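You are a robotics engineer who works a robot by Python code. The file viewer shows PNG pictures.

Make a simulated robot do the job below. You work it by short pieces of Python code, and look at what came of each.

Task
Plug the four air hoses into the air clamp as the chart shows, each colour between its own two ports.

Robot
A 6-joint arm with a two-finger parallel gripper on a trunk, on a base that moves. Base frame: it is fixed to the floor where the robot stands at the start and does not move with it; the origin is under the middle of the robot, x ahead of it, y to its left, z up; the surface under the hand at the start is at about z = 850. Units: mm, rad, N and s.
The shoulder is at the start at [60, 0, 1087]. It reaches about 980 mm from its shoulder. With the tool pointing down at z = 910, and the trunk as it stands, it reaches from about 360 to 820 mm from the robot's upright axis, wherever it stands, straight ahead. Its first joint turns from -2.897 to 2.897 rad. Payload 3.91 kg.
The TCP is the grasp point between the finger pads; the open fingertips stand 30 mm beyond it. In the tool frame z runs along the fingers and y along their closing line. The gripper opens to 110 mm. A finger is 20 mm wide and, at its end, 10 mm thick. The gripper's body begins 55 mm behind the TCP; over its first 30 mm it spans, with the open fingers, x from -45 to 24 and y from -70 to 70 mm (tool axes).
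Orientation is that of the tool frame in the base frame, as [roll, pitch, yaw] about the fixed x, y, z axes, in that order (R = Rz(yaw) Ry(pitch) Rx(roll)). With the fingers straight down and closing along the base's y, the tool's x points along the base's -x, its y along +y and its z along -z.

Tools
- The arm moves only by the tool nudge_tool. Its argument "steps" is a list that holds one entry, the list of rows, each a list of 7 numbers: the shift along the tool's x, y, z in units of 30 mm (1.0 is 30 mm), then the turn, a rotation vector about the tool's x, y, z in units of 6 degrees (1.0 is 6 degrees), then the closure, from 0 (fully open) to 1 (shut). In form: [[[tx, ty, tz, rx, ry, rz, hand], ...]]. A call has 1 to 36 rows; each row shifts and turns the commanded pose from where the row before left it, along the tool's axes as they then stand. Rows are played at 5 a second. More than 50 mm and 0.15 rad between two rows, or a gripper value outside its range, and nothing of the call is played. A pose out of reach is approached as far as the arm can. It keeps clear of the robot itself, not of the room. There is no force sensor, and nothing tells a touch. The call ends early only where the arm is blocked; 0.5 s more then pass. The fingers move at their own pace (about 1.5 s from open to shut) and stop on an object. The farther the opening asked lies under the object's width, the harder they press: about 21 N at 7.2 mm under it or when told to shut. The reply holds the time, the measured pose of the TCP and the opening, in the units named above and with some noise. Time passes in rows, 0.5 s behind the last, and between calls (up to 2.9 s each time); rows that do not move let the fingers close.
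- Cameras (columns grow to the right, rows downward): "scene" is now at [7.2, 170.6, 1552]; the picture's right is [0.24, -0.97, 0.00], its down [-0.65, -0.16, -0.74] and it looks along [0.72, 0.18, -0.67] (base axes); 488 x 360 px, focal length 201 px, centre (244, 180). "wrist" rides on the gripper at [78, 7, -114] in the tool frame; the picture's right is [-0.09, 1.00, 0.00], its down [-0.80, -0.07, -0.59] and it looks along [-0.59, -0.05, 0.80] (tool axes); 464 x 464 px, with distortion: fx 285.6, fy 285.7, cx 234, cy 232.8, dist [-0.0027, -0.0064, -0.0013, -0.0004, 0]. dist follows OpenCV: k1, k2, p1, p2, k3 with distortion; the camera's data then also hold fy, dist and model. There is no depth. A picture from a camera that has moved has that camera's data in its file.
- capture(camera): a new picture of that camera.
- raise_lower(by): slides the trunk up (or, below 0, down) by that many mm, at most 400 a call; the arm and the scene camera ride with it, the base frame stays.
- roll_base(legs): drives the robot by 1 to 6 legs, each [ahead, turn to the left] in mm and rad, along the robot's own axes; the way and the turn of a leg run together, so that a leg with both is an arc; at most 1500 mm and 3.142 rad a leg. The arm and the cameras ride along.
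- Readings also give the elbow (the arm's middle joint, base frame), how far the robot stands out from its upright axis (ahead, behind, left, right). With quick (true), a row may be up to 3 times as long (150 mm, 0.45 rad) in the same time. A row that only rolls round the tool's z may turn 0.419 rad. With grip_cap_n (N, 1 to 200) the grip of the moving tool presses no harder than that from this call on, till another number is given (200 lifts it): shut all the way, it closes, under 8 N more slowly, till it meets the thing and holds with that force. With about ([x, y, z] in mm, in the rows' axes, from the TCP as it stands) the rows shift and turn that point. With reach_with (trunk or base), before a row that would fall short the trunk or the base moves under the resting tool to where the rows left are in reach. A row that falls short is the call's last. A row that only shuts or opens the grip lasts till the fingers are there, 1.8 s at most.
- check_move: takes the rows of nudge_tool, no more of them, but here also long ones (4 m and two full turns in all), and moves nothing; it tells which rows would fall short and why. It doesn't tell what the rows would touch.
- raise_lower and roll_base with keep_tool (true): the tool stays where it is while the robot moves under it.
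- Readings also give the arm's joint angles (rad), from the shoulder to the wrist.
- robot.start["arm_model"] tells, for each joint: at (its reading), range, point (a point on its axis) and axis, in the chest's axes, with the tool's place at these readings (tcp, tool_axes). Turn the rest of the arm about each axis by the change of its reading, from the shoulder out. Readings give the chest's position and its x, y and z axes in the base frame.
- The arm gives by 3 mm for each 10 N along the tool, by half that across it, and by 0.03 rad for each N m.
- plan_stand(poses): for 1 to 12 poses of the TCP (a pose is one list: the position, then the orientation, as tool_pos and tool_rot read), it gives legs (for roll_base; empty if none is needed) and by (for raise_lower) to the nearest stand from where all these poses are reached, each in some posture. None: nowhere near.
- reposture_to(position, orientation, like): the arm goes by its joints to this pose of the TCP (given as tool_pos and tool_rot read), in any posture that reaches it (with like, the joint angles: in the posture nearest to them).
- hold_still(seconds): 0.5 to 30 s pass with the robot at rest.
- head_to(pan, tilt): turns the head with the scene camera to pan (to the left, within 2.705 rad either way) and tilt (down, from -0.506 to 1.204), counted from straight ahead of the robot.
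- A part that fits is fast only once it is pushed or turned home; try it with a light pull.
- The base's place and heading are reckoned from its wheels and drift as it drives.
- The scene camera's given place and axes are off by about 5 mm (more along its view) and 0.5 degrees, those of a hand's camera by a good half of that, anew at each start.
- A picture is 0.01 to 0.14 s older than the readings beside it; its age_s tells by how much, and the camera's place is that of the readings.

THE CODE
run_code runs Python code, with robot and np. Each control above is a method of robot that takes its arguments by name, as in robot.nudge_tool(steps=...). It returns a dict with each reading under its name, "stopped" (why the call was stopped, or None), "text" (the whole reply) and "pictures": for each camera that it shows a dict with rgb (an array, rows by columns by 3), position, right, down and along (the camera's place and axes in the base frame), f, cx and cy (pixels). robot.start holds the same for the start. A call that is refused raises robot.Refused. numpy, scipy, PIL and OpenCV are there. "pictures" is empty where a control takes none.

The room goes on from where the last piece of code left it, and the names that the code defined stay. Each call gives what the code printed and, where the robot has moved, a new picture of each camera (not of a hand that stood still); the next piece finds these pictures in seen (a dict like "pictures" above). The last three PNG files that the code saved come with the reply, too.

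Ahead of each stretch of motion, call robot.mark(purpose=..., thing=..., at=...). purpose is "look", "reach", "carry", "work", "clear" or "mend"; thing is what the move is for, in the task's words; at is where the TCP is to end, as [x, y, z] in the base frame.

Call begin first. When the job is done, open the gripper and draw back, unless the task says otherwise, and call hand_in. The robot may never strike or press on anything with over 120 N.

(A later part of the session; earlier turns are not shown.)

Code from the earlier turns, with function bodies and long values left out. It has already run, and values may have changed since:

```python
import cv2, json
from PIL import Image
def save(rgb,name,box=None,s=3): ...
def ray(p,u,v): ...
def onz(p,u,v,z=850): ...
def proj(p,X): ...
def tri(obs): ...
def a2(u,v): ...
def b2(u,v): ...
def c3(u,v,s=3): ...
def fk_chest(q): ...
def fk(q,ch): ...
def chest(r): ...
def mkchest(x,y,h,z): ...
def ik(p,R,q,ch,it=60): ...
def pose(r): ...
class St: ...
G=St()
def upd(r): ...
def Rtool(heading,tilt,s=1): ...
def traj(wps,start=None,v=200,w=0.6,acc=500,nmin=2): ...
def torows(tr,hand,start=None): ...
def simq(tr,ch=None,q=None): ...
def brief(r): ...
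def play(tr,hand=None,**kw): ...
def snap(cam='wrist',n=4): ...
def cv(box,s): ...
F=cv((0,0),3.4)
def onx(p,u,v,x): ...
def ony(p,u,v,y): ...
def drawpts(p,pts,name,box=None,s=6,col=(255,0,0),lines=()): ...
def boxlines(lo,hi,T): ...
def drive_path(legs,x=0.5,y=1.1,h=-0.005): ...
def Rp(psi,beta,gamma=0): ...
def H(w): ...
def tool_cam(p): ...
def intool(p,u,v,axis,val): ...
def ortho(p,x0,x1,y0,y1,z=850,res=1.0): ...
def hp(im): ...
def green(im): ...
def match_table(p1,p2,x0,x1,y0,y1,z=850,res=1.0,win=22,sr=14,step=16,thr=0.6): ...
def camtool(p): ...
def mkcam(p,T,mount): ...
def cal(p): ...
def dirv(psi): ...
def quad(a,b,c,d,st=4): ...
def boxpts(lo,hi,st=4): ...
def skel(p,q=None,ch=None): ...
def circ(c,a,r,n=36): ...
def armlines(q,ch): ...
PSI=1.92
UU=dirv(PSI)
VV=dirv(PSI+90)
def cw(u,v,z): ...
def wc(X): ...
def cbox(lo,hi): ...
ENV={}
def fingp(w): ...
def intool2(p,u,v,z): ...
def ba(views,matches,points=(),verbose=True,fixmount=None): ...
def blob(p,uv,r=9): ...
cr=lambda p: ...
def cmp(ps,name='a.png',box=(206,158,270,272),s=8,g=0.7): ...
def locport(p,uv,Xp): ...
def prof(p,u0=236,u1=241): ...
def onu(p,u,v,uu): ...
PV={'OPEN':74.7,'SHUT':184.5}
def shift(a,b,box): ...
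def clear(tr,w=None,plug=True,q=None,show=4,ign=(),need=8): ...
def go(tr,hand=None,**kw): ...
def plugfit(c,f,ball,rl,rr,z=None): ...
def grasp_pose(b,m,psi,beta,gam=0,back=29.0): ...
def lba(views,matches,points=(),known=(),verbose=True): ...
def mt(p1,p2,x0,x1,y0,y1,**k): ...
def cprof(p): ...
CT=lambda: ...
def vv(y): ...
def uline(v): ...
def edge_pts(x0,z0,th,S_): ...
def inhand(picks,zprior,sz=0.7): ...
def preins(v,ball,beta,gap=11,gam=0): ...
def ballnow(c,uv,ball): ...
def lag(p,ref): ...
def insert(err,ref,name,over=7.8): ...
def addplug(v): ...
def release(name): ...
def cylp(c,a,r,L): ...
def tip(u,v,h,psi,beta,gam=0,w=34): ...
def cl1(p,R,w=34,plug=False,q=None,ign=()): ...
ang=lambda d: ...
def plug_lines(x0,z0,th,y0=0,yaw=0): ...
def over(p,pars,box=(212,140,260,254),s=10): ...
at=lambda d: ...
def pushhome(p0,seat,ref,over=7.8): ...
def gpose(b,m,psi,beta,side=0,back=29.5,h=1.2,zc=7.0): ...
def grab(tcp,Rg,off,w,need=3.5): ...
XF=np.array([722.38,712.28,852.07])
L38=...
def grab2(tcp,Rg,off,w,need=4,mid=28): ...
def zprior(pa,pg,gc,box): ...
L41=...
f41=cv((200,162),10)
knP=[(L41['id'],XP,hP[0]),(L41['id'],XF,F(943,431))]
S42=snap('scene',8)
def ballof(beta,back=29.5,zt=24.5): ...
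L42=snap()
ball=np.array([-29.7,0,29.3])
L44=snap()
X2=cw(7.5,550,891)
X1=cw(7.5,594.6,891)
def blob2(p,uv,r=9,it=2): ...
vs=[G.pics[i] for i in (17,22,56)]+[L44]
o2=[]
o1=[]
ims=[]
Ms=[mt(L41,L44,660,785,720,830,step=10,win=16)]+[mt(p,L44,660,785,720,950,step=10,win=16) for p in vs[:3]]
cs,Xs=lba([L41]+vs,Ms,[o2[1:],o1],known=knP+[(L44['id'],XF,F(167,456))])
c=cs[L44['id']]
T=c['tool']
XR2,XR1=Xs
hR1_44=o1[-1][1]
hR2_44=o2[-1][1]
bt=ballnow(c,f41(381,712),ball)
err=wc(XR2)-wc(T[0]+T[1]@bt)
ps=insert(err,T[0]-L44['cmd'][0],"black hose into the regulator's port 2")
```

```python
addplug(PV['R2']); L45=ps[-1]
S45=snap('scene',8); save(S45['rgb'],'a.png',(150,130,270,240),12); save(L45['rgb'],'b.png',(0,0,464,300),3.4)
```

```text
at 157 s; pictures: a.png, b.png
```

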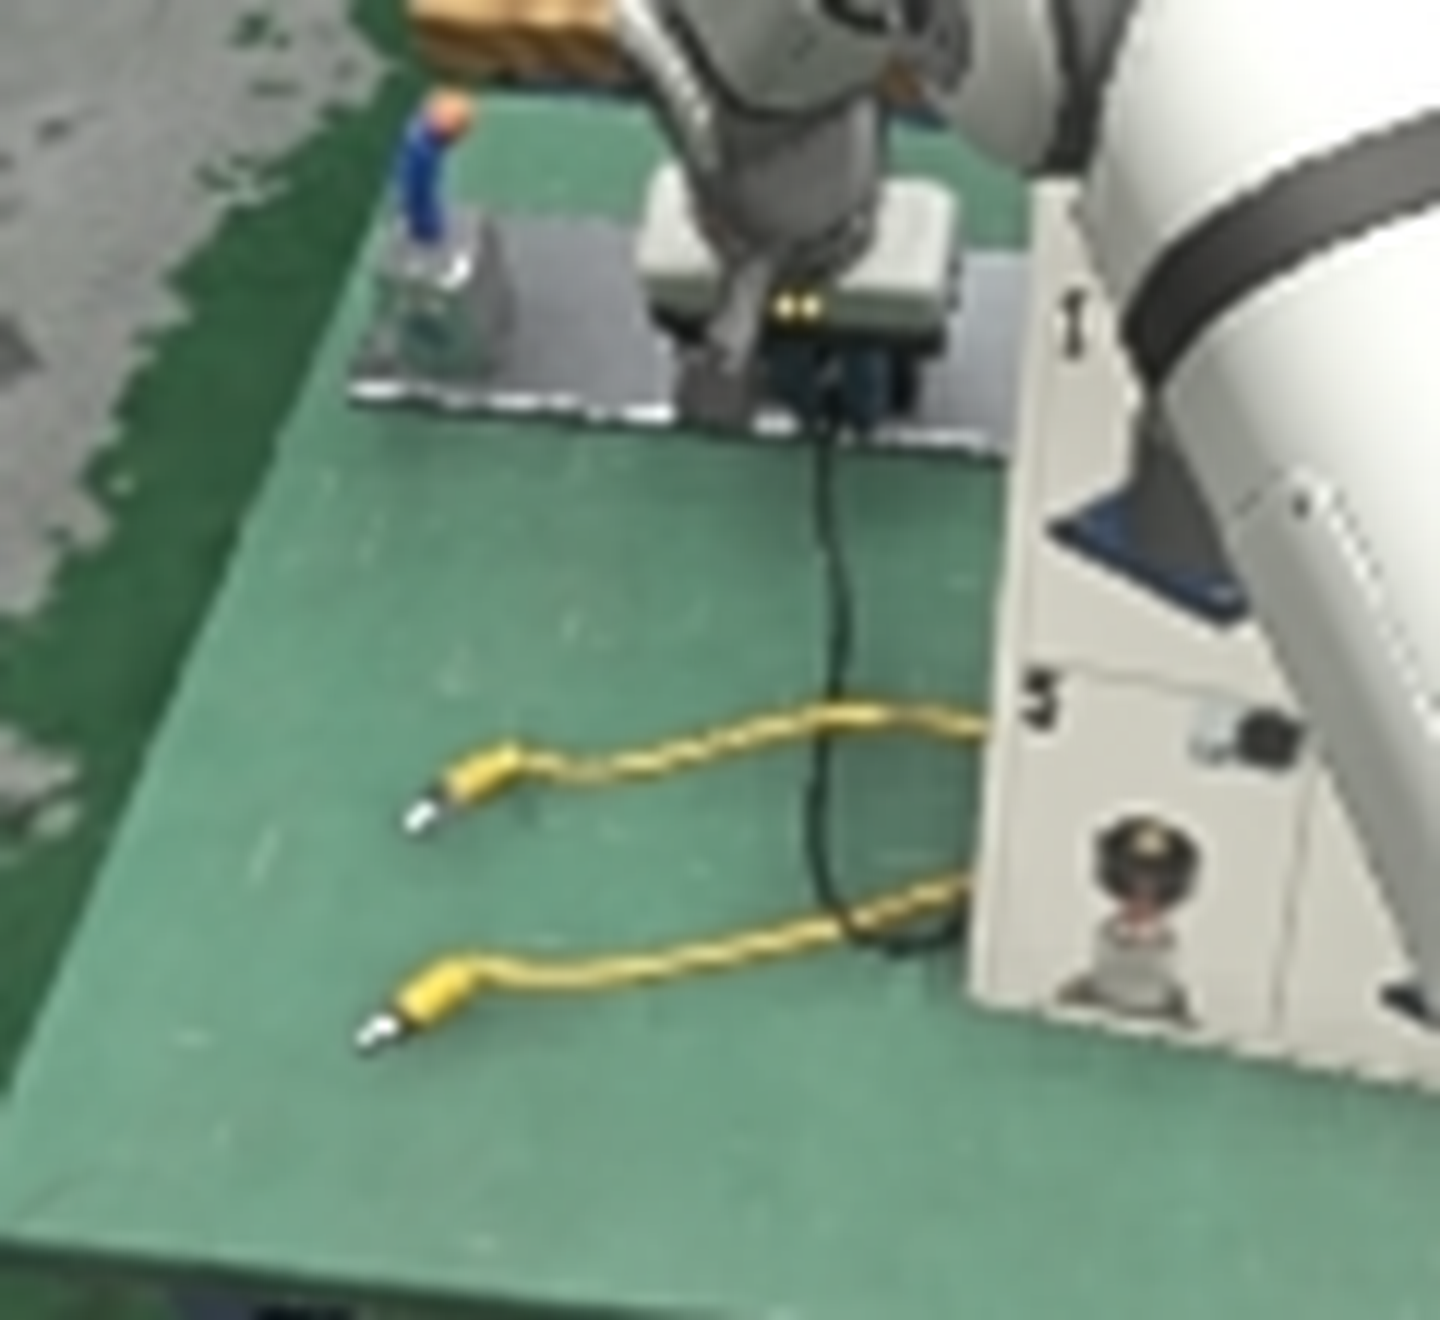

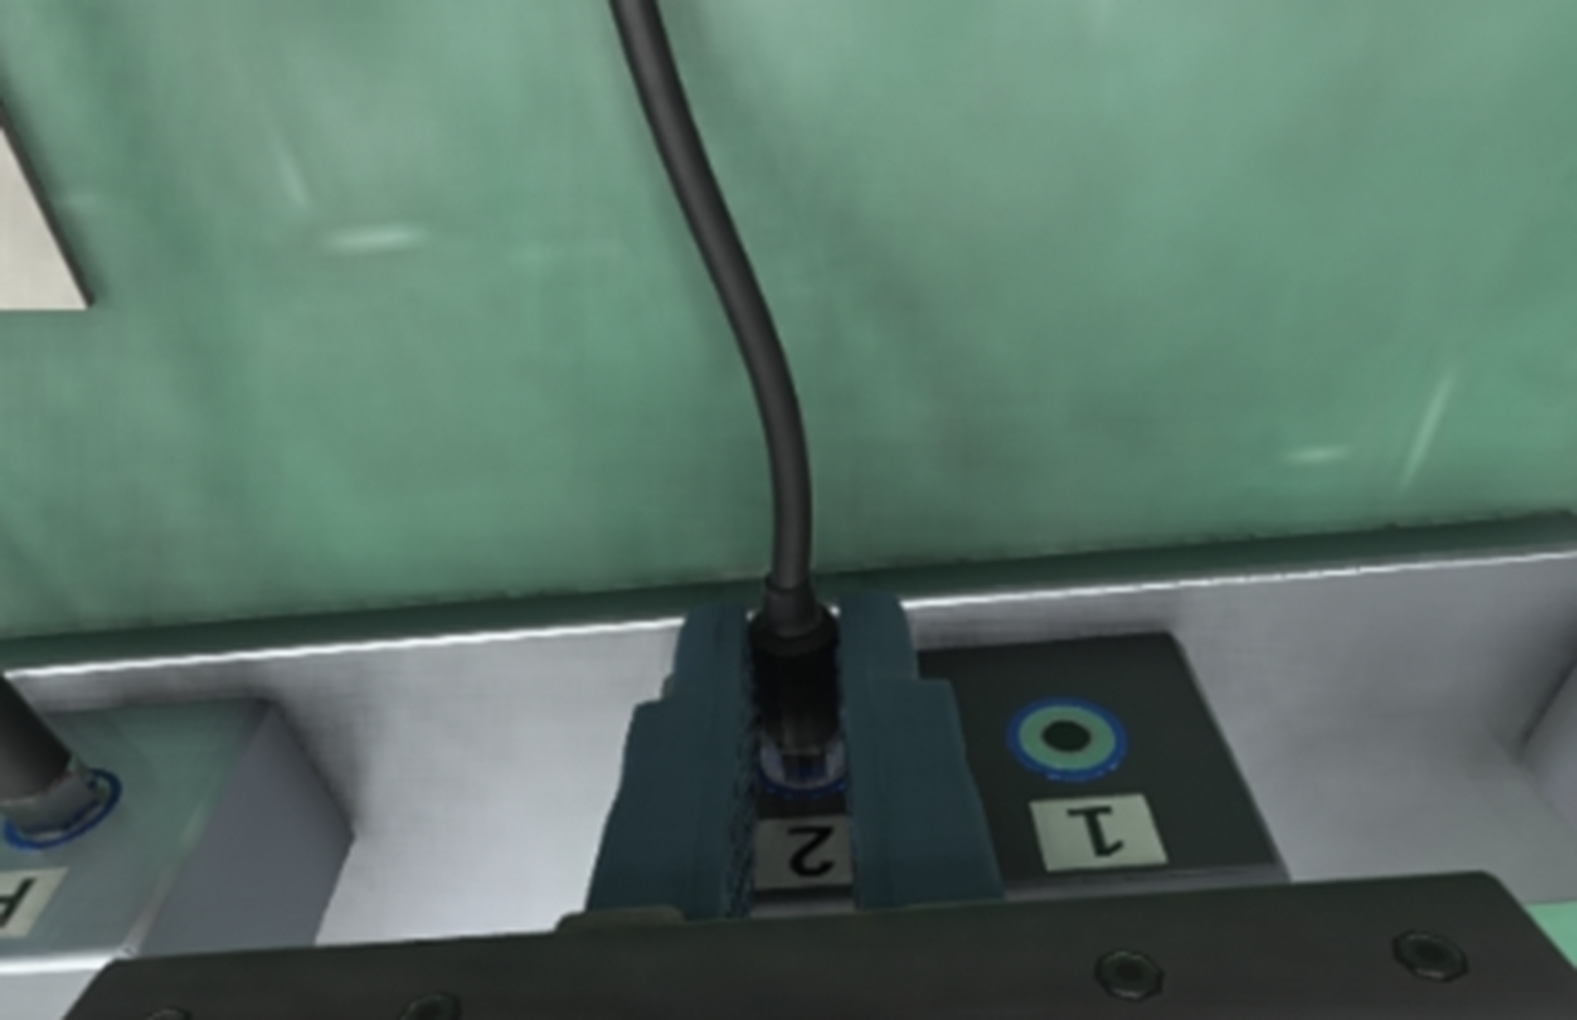

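```python
f=cv((150,130),12)
yb=onz(S45,*f(420,818),z=G.tz+7); yr=onz(S45,*f(512,765),z=G.tz+7); y2b=onz(S45,*f(375,1038),z=G.tz+7); y2r=onz(S45,*f(468,975),z=G.tz+7)
dS=np.array([1.0,-3.0,0])  # scene camera's offset seen on the last plugs
ps_=np.degrees(np.arctan2(*(yb-yr)[1::-1])); print(yb,yr,ps_,y2b,y2r)
pn,t1=release("black hose's plug in port 2"); Rn=G.cmd[1]
g=(yb+yr)/2+dS-dirv(ps_)*10; hov=np.r_[g[:2]-dirv(ps_)[:2]*2,952]
tr=traj([(pn+[-4,0,28],Rp(PSI+2,-9.5)),(np.array([720,845,962.]),Rp(35,-9)),(hov,Rp(ps_,-8))],start=(pn,Rn),v=200,w=0.7,acc=450)
clear(t1+tr,w=30,plug=False,ign=[('fing','plugs'),('fing','blocks')],need=10); assert G.ok
print([cl1(p,R,w=30)[0] for p,R in (t1[-1:]+tr[:6])])
play(t1,hand=[1.0]*(len(t1)-1)+[H(30)])
robot.mark(purpose="reach",thing="yellow hose's first plug",at=list(np.round(np.r_[g[:2],881],1)))
play(tr,hand=H(30))
L46=snap(); C46=cal(L46); save(L46['rgb'],'a.png',(0,0,464,300),3.4)
```

```text
[575.75 945.44 856.44] [603.77 918.57 856.44] 136.19835393100615 [486.24 931.43 856.44] [515.16 906.89 856.44]
n 23 ik 0.0 q6min 0.57 q7 -1.7 0.71 [(('body', 'gauge'), (24.3, 1.0)), (('fing', 'plate'), (26.5, 2.0)), (('fing', 'gauge'), (28.0, 3.0)), (('wrist', 'gauge'), (30.3, 1.0))] OK
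[(6.5, 'fing', 'plugs'), (6.6, 'fing', 'plugs'), (10.6, 'fing', 'blocks'), (17.0, 'fing', 'blocks'), (26.3, 'fing', 'blocks'), (33.3, 'fing', 'plugs'), (35.7, 'fing', 'plugs')]
t 158.5 pos [765.5 820.3 917.1] w 29.6 stopped None | meas-cmd [-0.18  1.49  0.79] [ 0.1  -0.41  0.13] | q [-0.564, 0.984, 0.0, 1.424, -0.166, 0.595, 0.714] chest [156.6, 450.6, 1179.0]
t 162.9 pos [598.9 923.  951.1] w 29.6 stopped None | meas-cmd [-0.52  2.3  -0.9 ] [ 0.   -0.13  0.07] | q [-0.785, 0.871, 0.0, 1.548, 0.206, 0.728, -1.695] chest [156.8, 450.6, 1179.0]
at 163 s; pictures: scene, wrist, a.png
```

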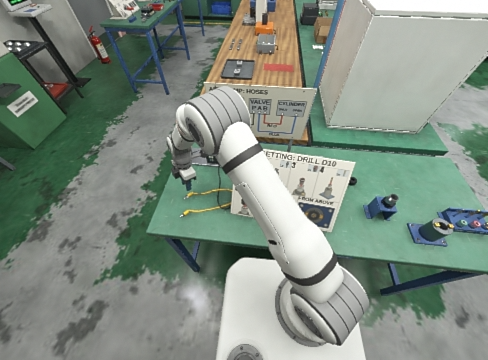

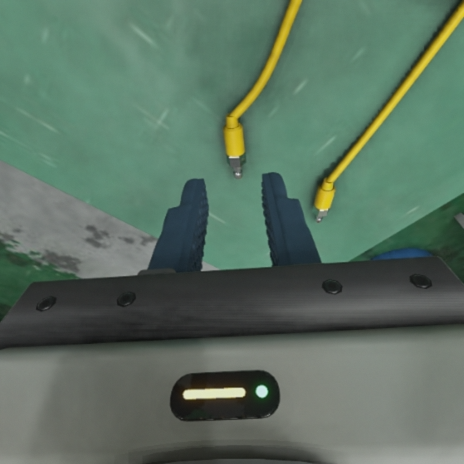

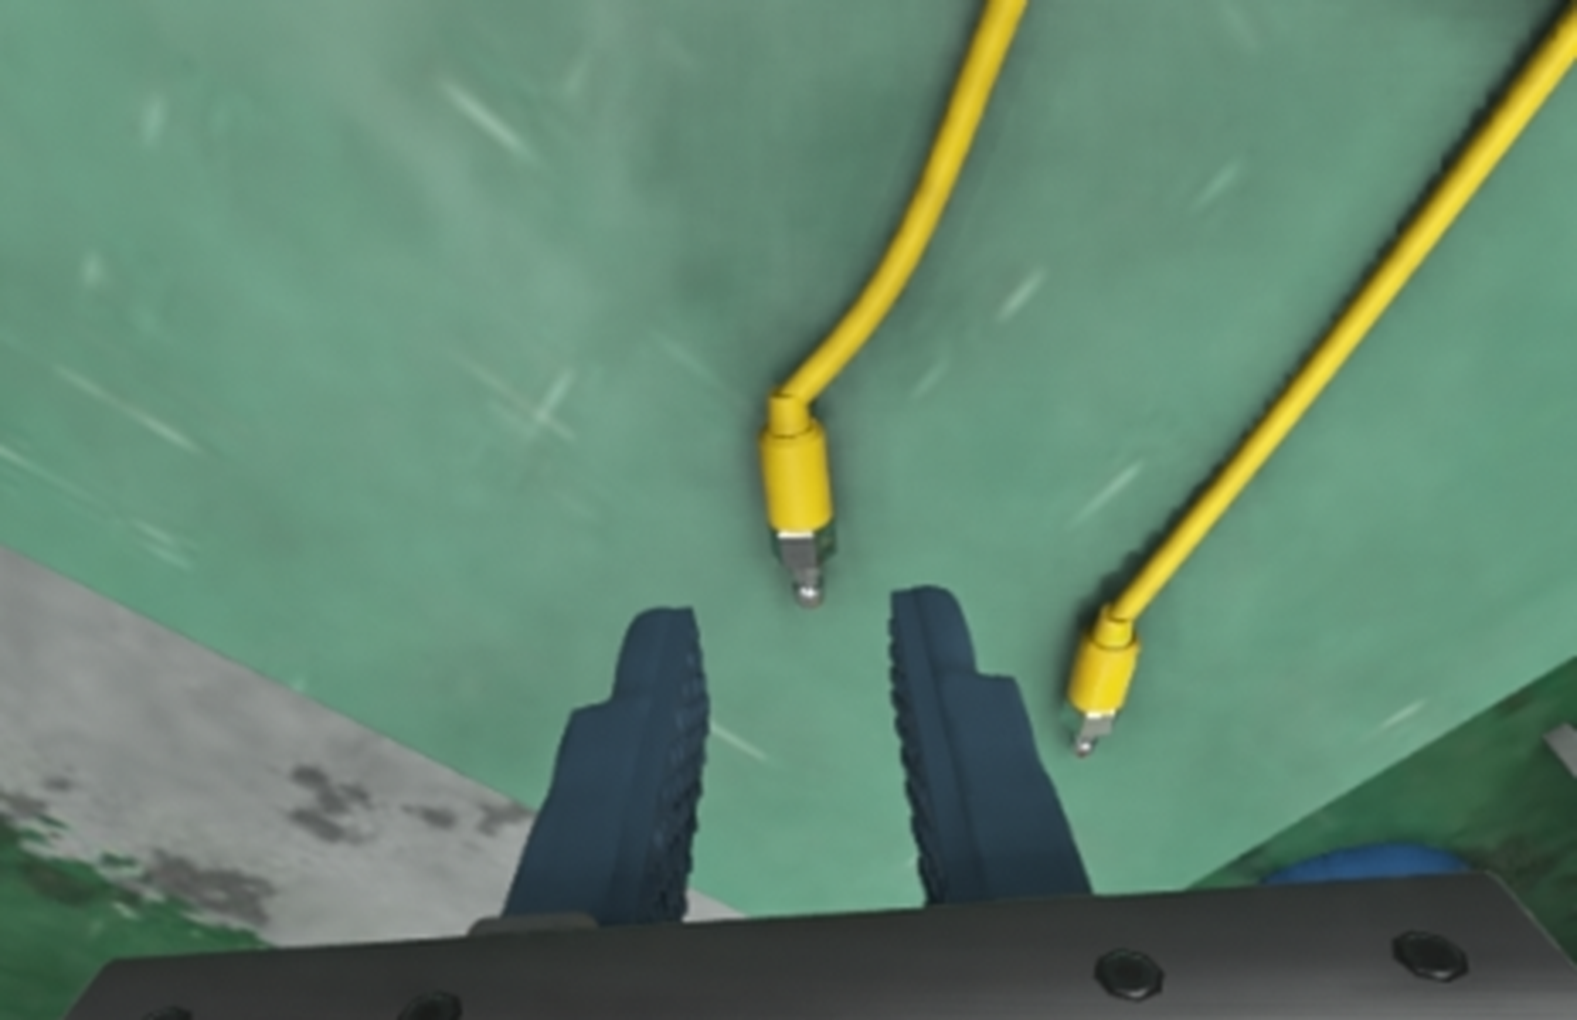

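```python
save(L46['rgb'],'a.png',(200,105,270,190),12)
```

```text
at 163 s; pictures: a.png
```

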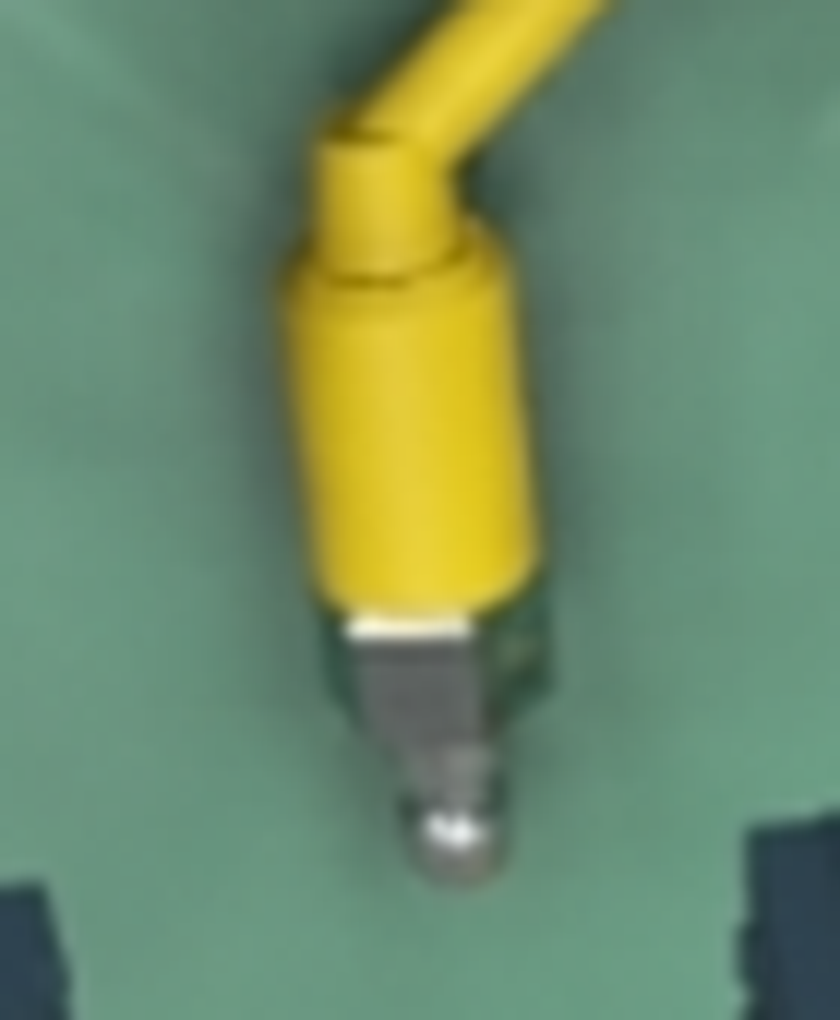

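```python
f=cv((200,105),12)
b,m,psi=plugfit(C46,f,(455,832),(280,285),(512,255))
assert abs(np.linalg.norm(b-m)-37.7)<1.2
print(camtool(L46)[0]-G.cmd[0])
tcp,Rg=gpose(b,m,psi,-8); print(tcp)
off=(np.array([-1.3,1.3,-0.9])+camtool(L46)[0]-G.cmd[0])/2; off[2]=-1.0
robot.mark(purpose="reach",thing="yellow hose's first plug",at=list(np.round(tcp,1)))
L47=grab2(tcp,Rg,off,28); C47=cal(L47)
```

```text
ball [573.18 945.07 856.44] rear [601.44 918.88 856.44] len 38.53 dia 13.71 psi 137.2
[-0.22  0.99 -0.88]
[597.72 922.32 880.95]
n 5 ik 0.0 q6min 0.63 q7 -1.75 -1.7 [(('cam', 'card'), (98.0, 0.0)), (('cam', 'plugs'), (104.7, 4.0)), (('cam', 'gauge'), (110.8, 4.0)), (('cam', 'blocks'), (116.6, 4.0))] OK
t 165.0 pos [597.1 923.  881.9] w 12.8 stopped None | meas-cmd [-1.38  1.82 -0.05] [-0.17  0.03 -0.12] | q [-0.787, 0.998, 0.0, 1.52, 0.234, 0.634, -1.74] chest [156.7, 450.7, 1179.0]
[-1.94  1.27 -0.37]
at 165 s; pictures: scene, wrist, a.png
```

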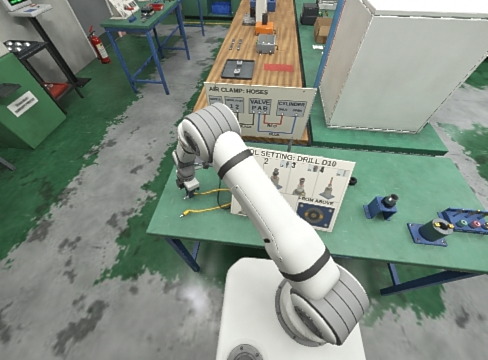

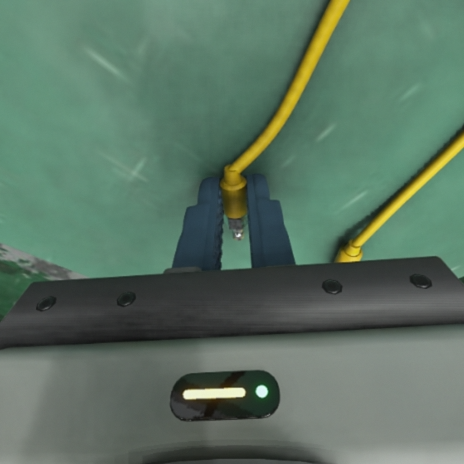

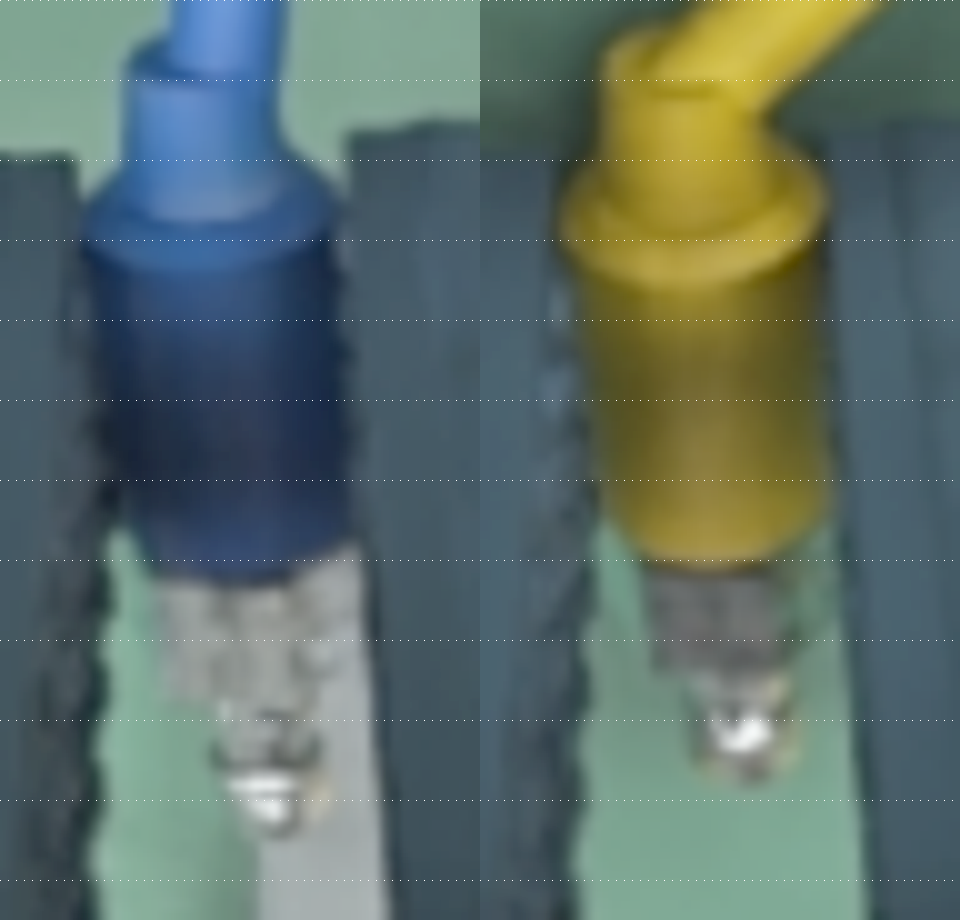

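```python
gc=(b+m)/2+dirv(psi)*(37.5/2-29.5); gc[2]=G.tz+7
zp=zprior(L46,L47,gc,(520,690,860,1030))
ball,hexf,th=inhand([95,236,287,572,675,786],zp)
assert 5<th<12
be=-(th+8.5)/2; PV['R1']=wc(XR1)[1]
pp,Rpi=preins(PV['R1']-0.8,ball,be,gap=10); pp=pp+[0,0,0.4]
p0=G.cmd[0]
tr=traj([(p0+[5,0,20],Rp(128,-8)),(np.array([660,905,918.]),Rp(65,be)),(pp-22*UU+5*VV+[0,0,1],Rp(PSI+8,be)),(pp,Rpi)],v=150,w=0.68,acc=350)
robot.mark(purpose="carry",thing="yellow hose to the regulator's port 1",at=list(np.round(pp,1)))
go(tr)
L48=snap(); C48=cal(L48); save(L48['rgb'],'a.png',(0,0,464,300),3.4); cmp([L47,L48],name='b.png',box=(200,162,280,274),s=10)
```

```text
matches 70 71 71
z prior 24.87 off [-1.47  1.31 -0.79]
x0 0.79 z0 24.76 nose-down in tool 7.7 deg ball [-29.57   0.    28.88] hex [-19.05   0.    27.45] res [ 0.65 -0.17 -0.76 -0.09  0.17 -0.   -0.16]
n 20 ik 0.0 q6min 0.54 q7 -1.72 0.76 [(('plug', 'blocks'), (8.0, 19.0)), (('fing', 'plugs'), (18.0, 19.0)), (('fing', 'blocks'), (29.5, 19.0)), (('plug', 'plate'), (29.8, 19.0))] OK
t 169.4 pos [741.8 864.2 916.7] w 12.8 stopped None | meas-cmd [-0.52  0.73  0.18] [-0.08 -0.42  0.11] | q [-0.639, 1.009, 0.0, 1.365, -0.15, 0.656, 0.771] chest [156.6, 450.5, 1179.0]
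at 170 s; pictures: scene, wrist, a.png, b.png
```

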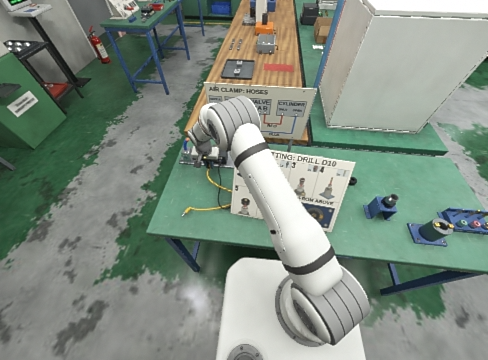

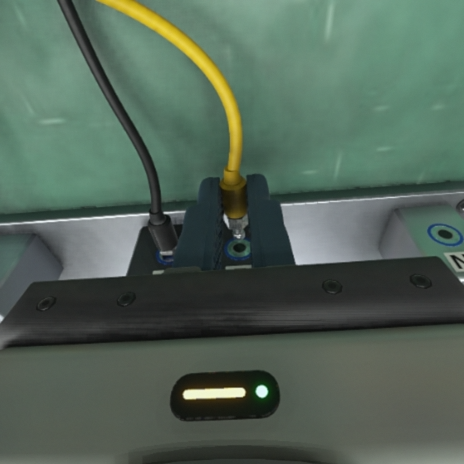

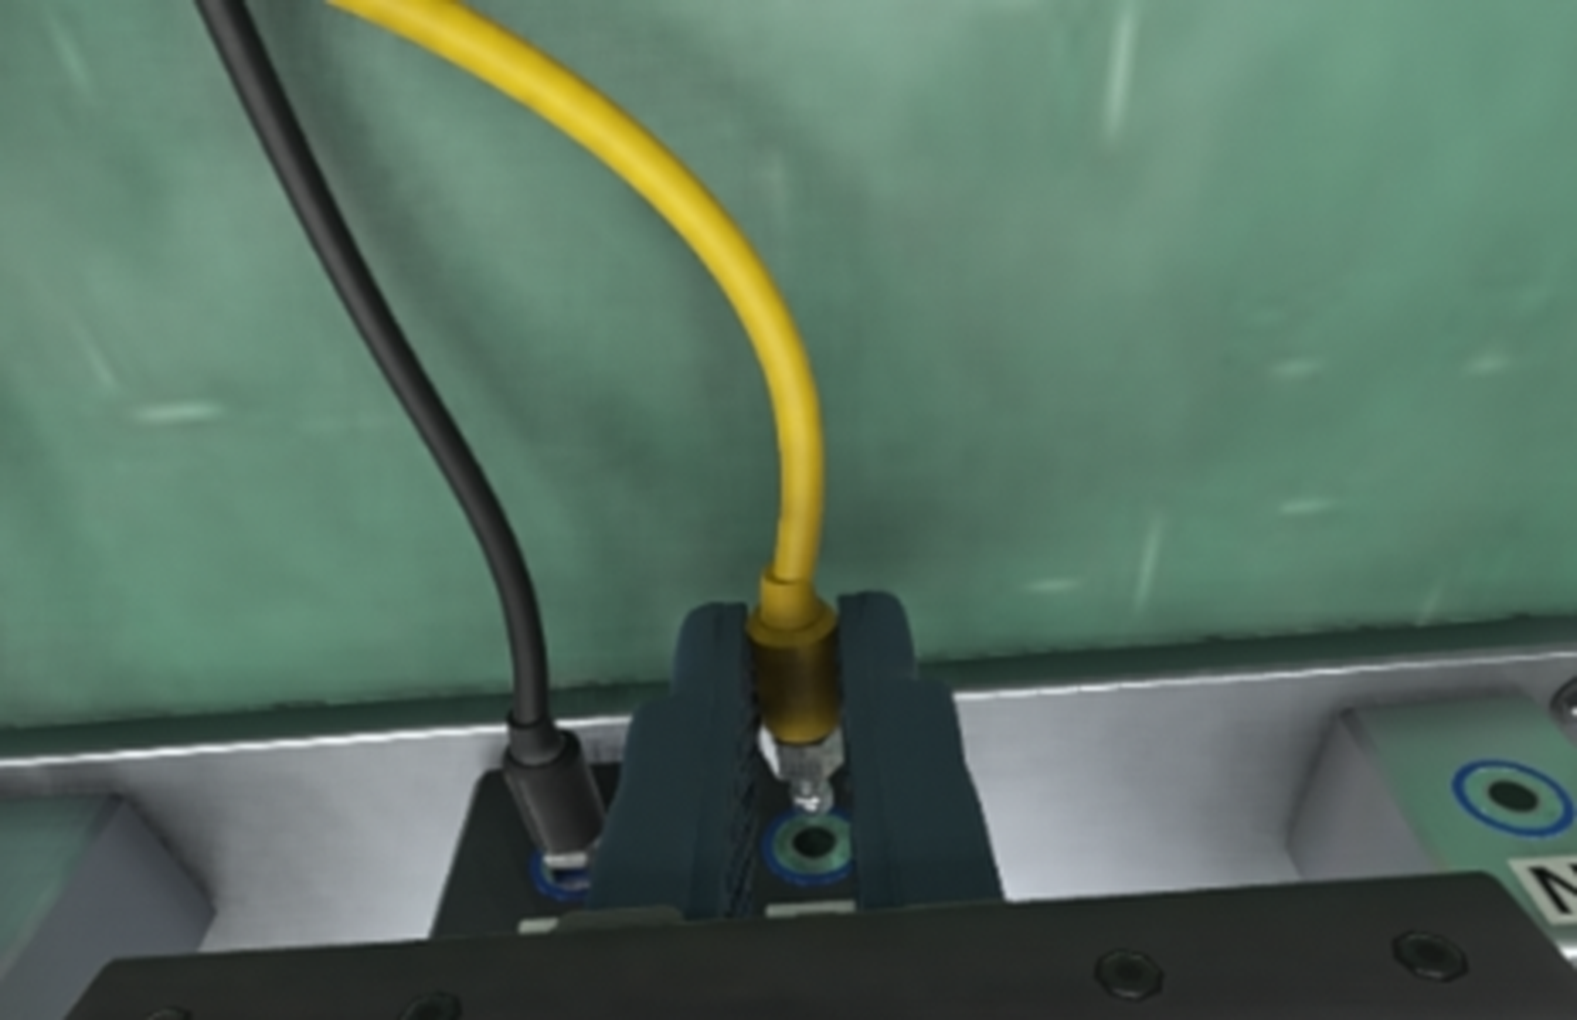

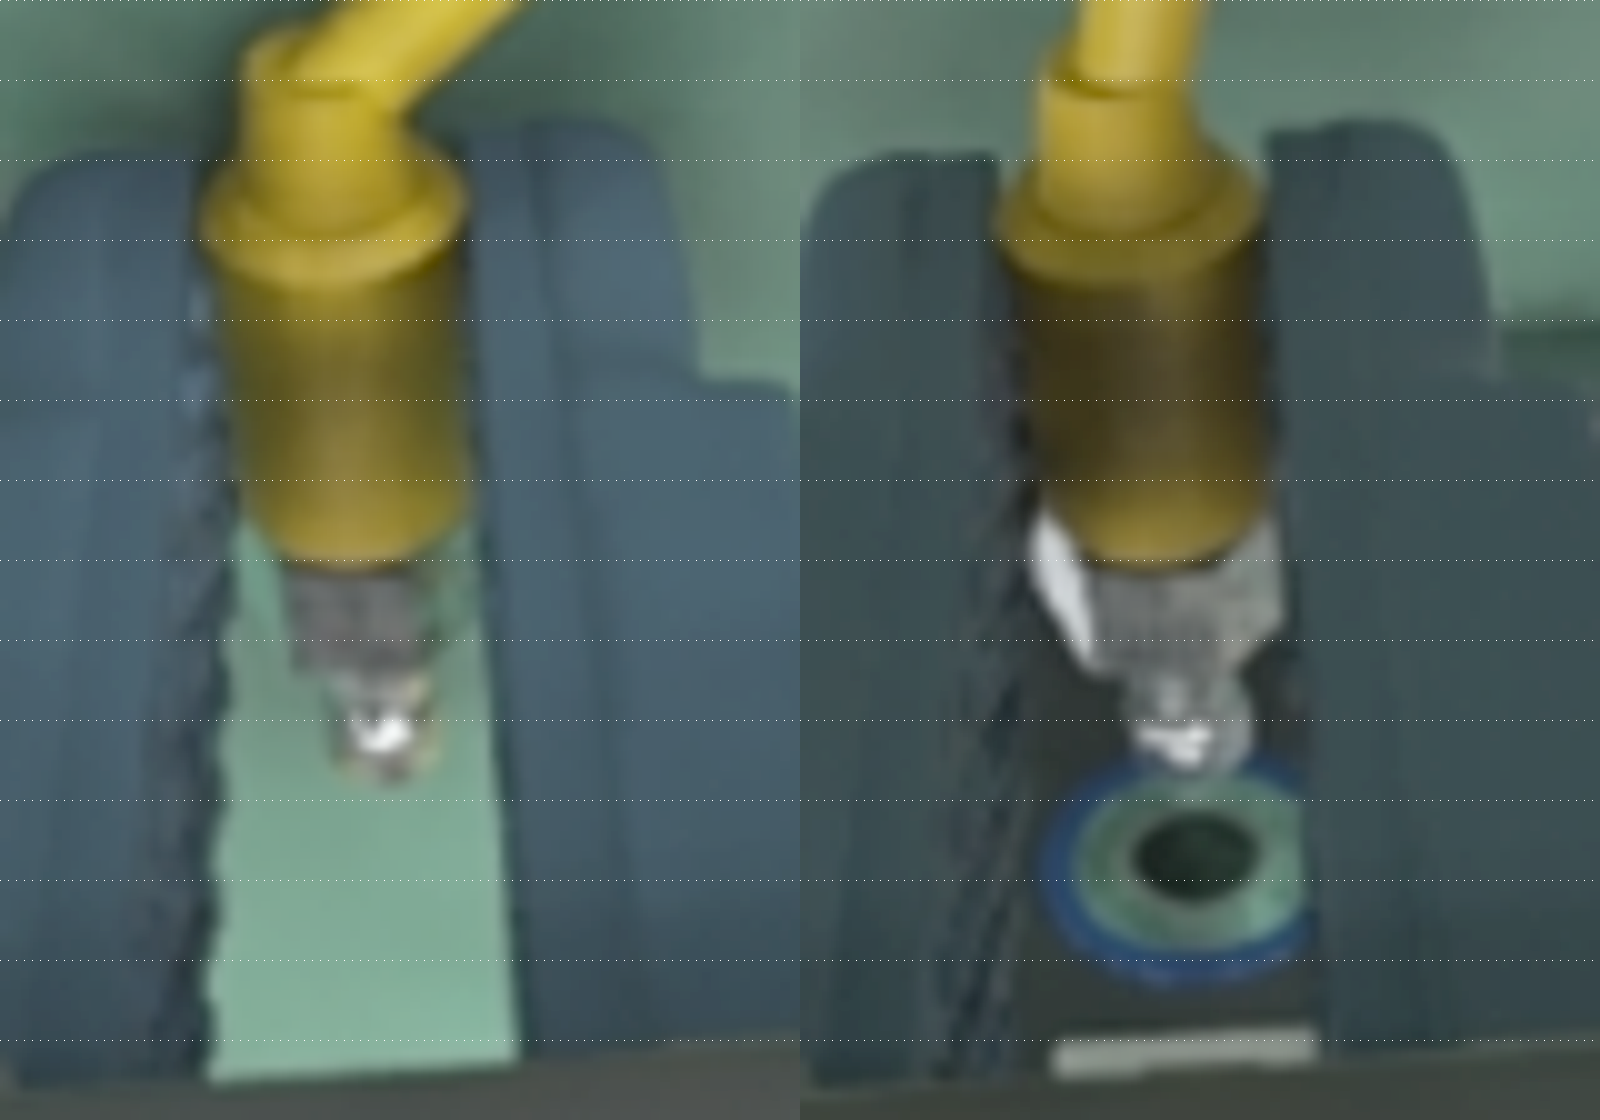

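```python
h1=blob2(L48,f41(395,857),7); hIN=blob2(L48,F(1513,796),8); print(h1,hIN)
kn44=[(L44['id'],XR2,hR2_44),(L44['id'],XR1,hR1_44),(L44['id'],XF,F(167,456))]
cs,_=lba([L44,L48],[mt(L44,L48,660,770,740,960,step=10,win=16)],[],known=kn44+[(L48['id'],XR1,h1[0])])
c48=c=cs[L48['id']]; T=c['tool']
bt=ballnow(c,f41(388,730),ball); err=wc(XR1)-wc(T[0]+T[1]@bt); print(bt,err)
XIN=onu(c,*hIN[0],7.7); print('IN',XIN,wc(XIN))
assert abs(err[0]-12)<2 and abs(err[1])<1.5 and abs(err[2])<1.5
ps=insert(err,T[0]-L48['cmd'][0],"yellow hose into the regulator's port 1")
```

```text
(array([238.49, 247.25]), (np.float64(10.75), np.float64(8.875))) (array([444.62, 233.75]), (np.float64(14.125), np.float64(9.25)))
matches 65 72 96
65 [0.93 0.06 1.36] [0.01 0.03 0.01] vs cmd [-1.41  1.12 -0.25] [0.01 0.   0.03]
72 [-0.66 -0.12  0.49] [-0.01 -0.05 -0.  ] vs cmd [-1.3   1.21 -0.45] [-0.11 -0.42  0.08]
[-29.57   0.29  28.88] [12.12 -0.73 -0.19]
IN [782.21 995.57 891.66] [  7.7  724.72 891.66]
t 170.8 pos [756.5 866.  916.8] w 12.8 stopped None | meas-cmd [-0.65  2.76  0.47] [-0.02 -0.25  0.34] | q [-0.623, 1.033, 0.0, 1.311, -0.136, 0.686, 0.74] chest [156.4, 450.9, 1179.0]
lag at entry 0.2
t 172.1 pos [766.2 866.1 916.2] w 12.8 stopped None | meas-cmd [-6.64  2.33 -0.13] [-0.33  0.49  0.19] | q [-0.613, 1.061, 0.0, 1.251, -0.124, 0.73, 0.717] chest [154.1, 450.0, 1178.5]
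lag pushed 6.6 -> past seat by 1.2
t 173.2 pos [764.8 866.  916.4] w 12.8 stopped None | meas-cmd [3.25 2.61 0.07] [ 0.12 -0.81  0.19] | q [-0.618, 1.042, 0.0, 1.288, -0.143, 0.689, 0.74] chest [158.0, 451.8, 1177.4]
lag pulled -4.3
at 173 s; pictures: scene, wrist, a.png
```

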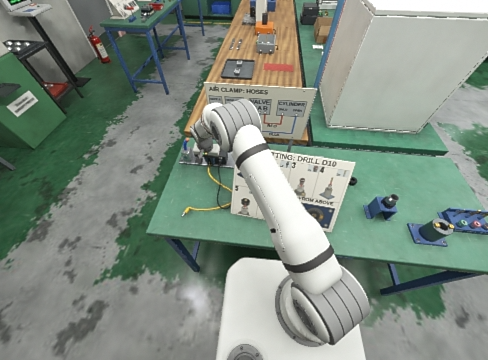

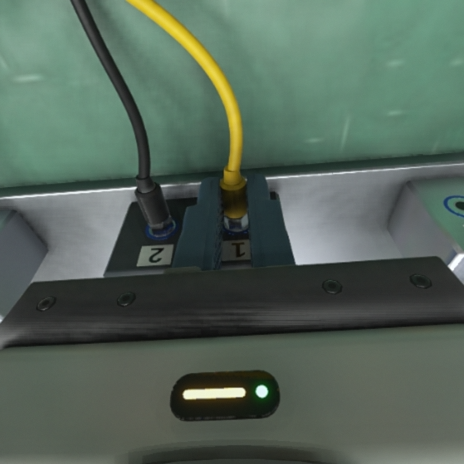

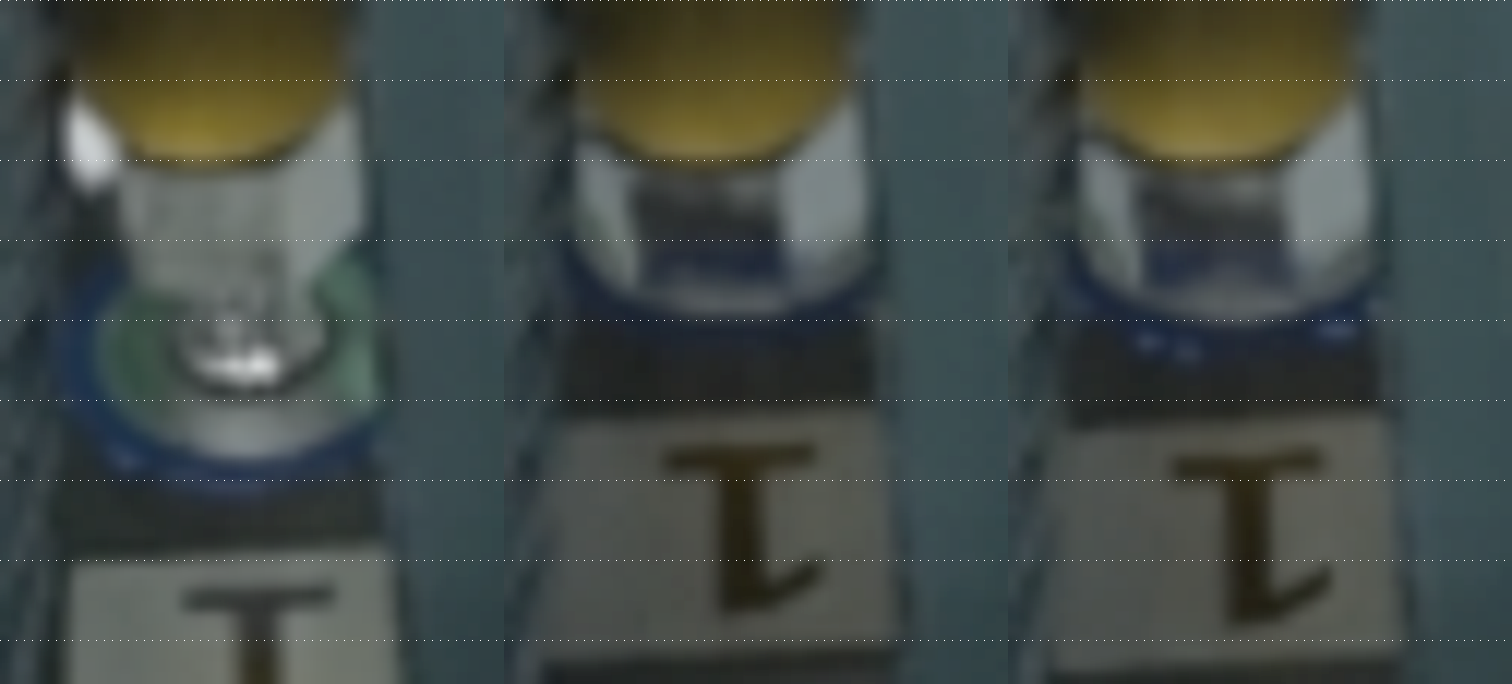

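```python
addplug(PV['R1']); L49=ps[-1]; PV['IN']=724.7
S49=snap('scene',8); save(S49['rgb'],'a.png',(150,130,270,240),12)
drawpts(S42,ENV['nozzle'][::3],'b.png',box=(170,130,210,170),s=24)
print(np.round([wc(x) for x in ENV['nozzle']]).min(0),np.round([wc(x) for x in ENV['nozzle']]).max(0),len(ENV['nozzle']))
for p in G.pics:
    if 'dist' not in p: print(p['id'],np.round(p['position']),proj(p,cw(25,724.7,960)))
```

```text
[ 24. 700. 920.] [  44.  750. 1000.] 1744
1 [  -1.  158. 1628.] [101.61 121.89]
3 [ 147.  608. 1628.] [184.56 145.18]
5 [ 147.  608. 1628.] [184.56 145.16]
18 [ 147.  608. 1628.] [184.58 145.16]
23 [ 147.  608. 1628.] [184.59 145.15]
25 [ 147.  608. 1628.] [184.57 145.15]
30 [ 149.  608. 1628.] [184.48 145.2 ]
48 [ 147.  608. 1628.] [184.6  145.16]
53 [ 148.  609. 1628.] [184.51 145.17]
57 [ 147.  608. 1628.] [184.53 145.18]
62 [ 148.  608. 1628.] [184.48 145.18]
69 [ 149.  609. 1628.] [184.53 145.16]
76 [ 148.  609. 1628.] [184.53 145.16]
at 173 s; pictures: a.png, b.png
```

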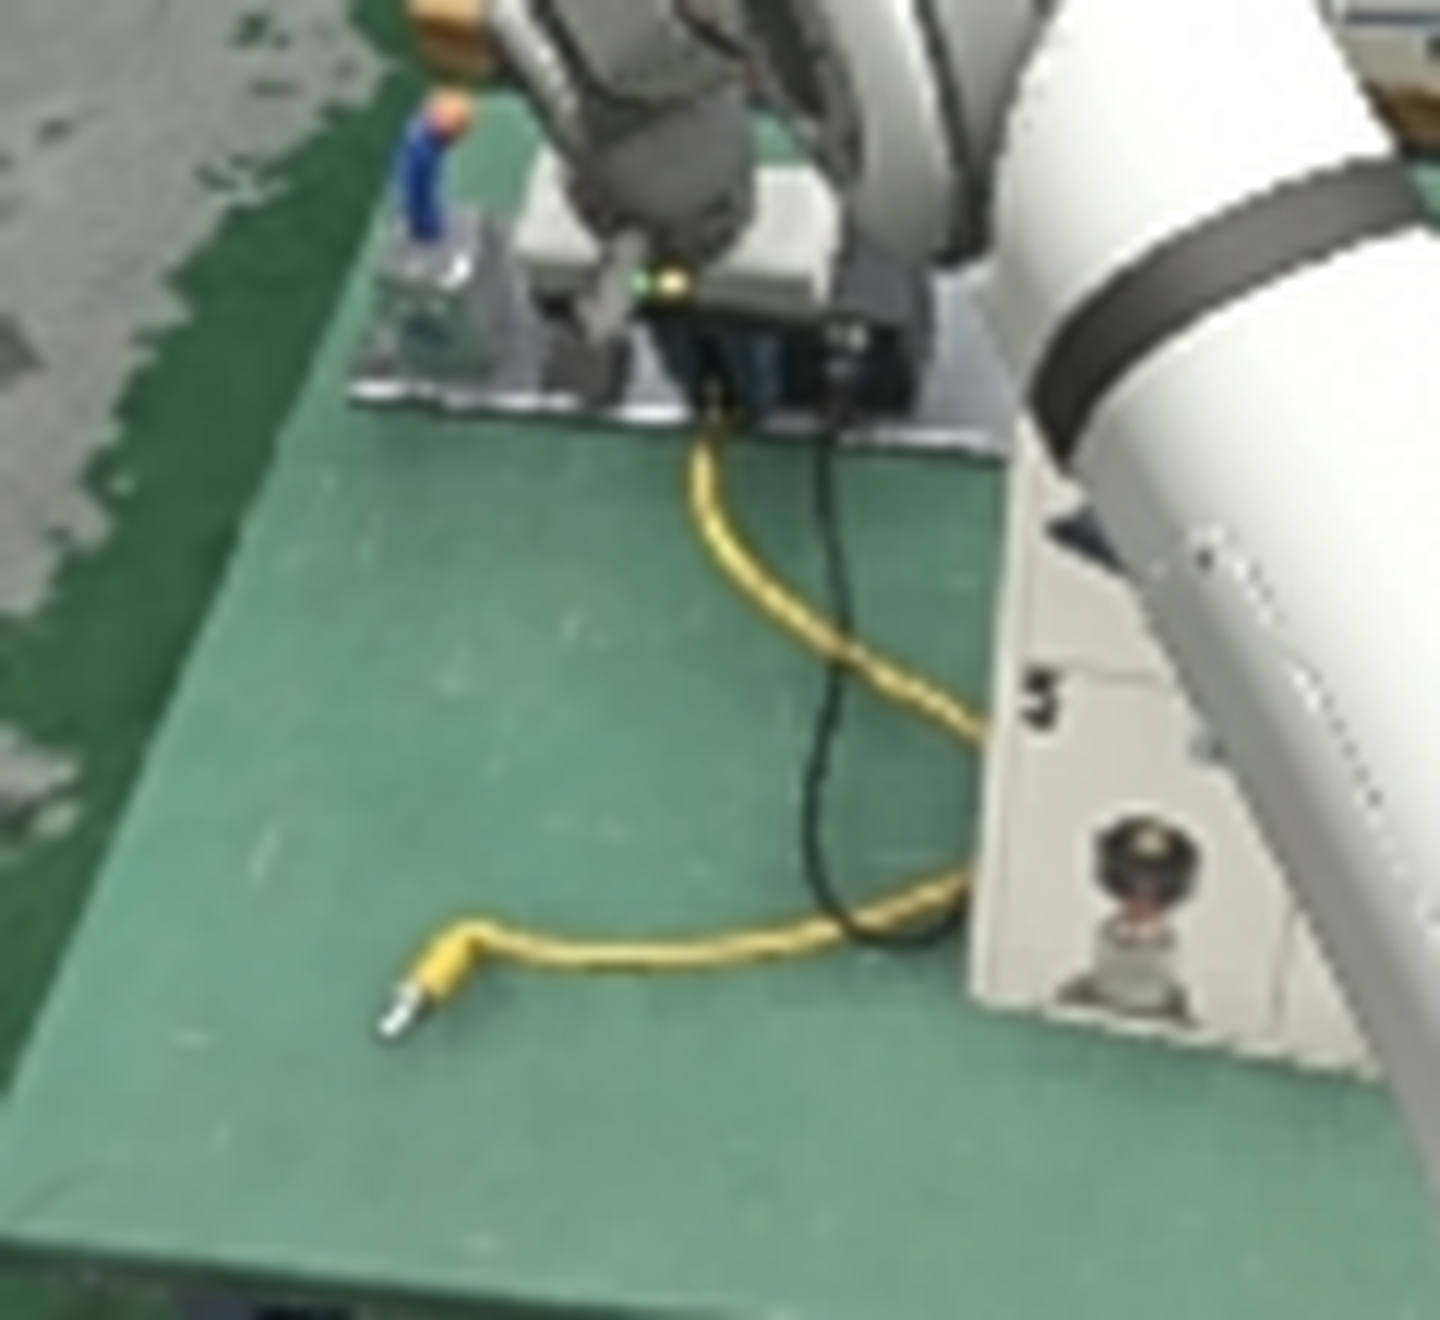

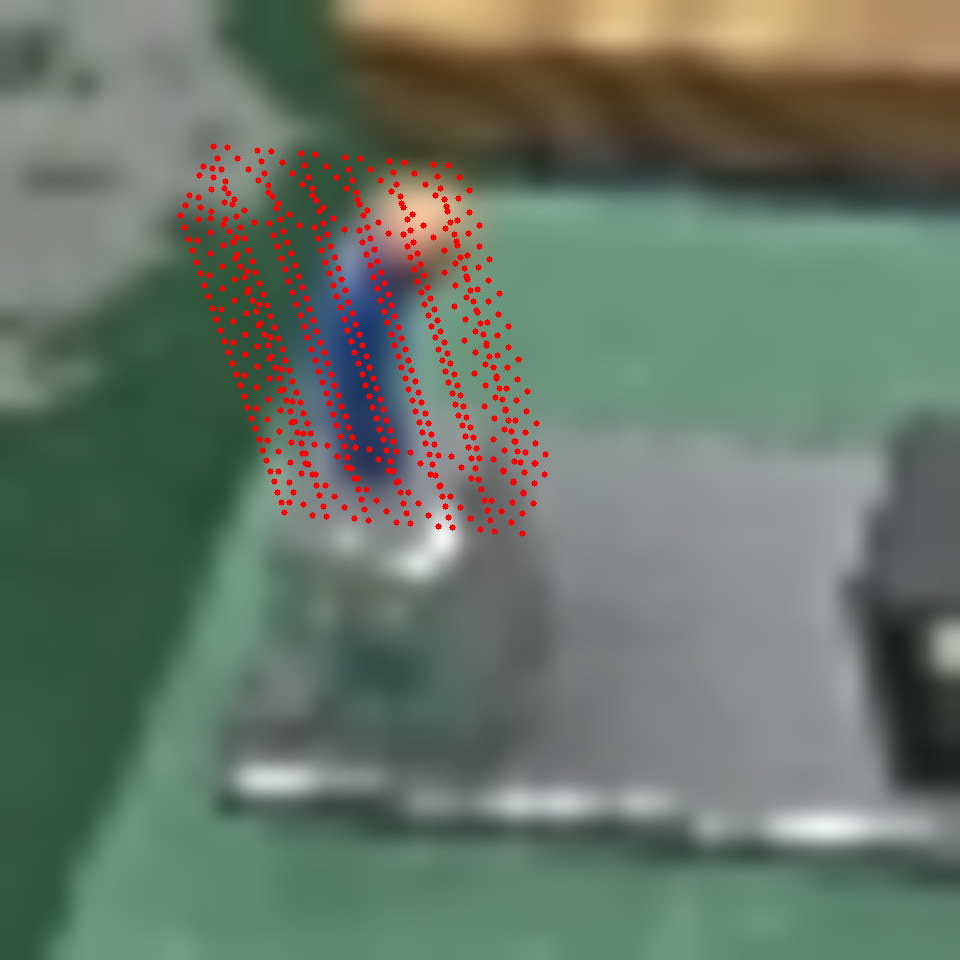

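```python
Xn=cw(35,715,980); ims=[]; boxes={}
for i in (1,0,2,S42['id']):
    p=G.pics[i]; c=cal(p) if 'dist' in p else p; uv=proj(c,Xn); u0,v0=int(uv[0])-18,int(uv[1])-14; boxes[i]=(u0,v0); print(i,uv)
    ims.append(np.array(Image.fromarray(p['rgb']).crop((u0,v0,u0+36,v0+50)).resize((432,600),Image.BICUBIC)))
Image.fromarray(np.hstack(ims)).save('a.png')
for p in G.pics:
    if 'dist' in p:
        c=cal(p); d=Xn-c['position']
        if d@c['along']/np.linalg.norm(d)>0.65:
            uv=proj(c,Xn)
            if 0<uv[0]<464 and 0<uv[1]<295-uv[0]*0.085: print('wrist',p['id'],uv)
```

```text
1 [102.17 117.61]
0 [305.68   4.78]
2 [303.59   2.18]
62 [186.1  140.76]
wrist 0 [305.68   4.78]
wrist 2 [303.59   2.18]
at 173 s; pictures: a.png
```

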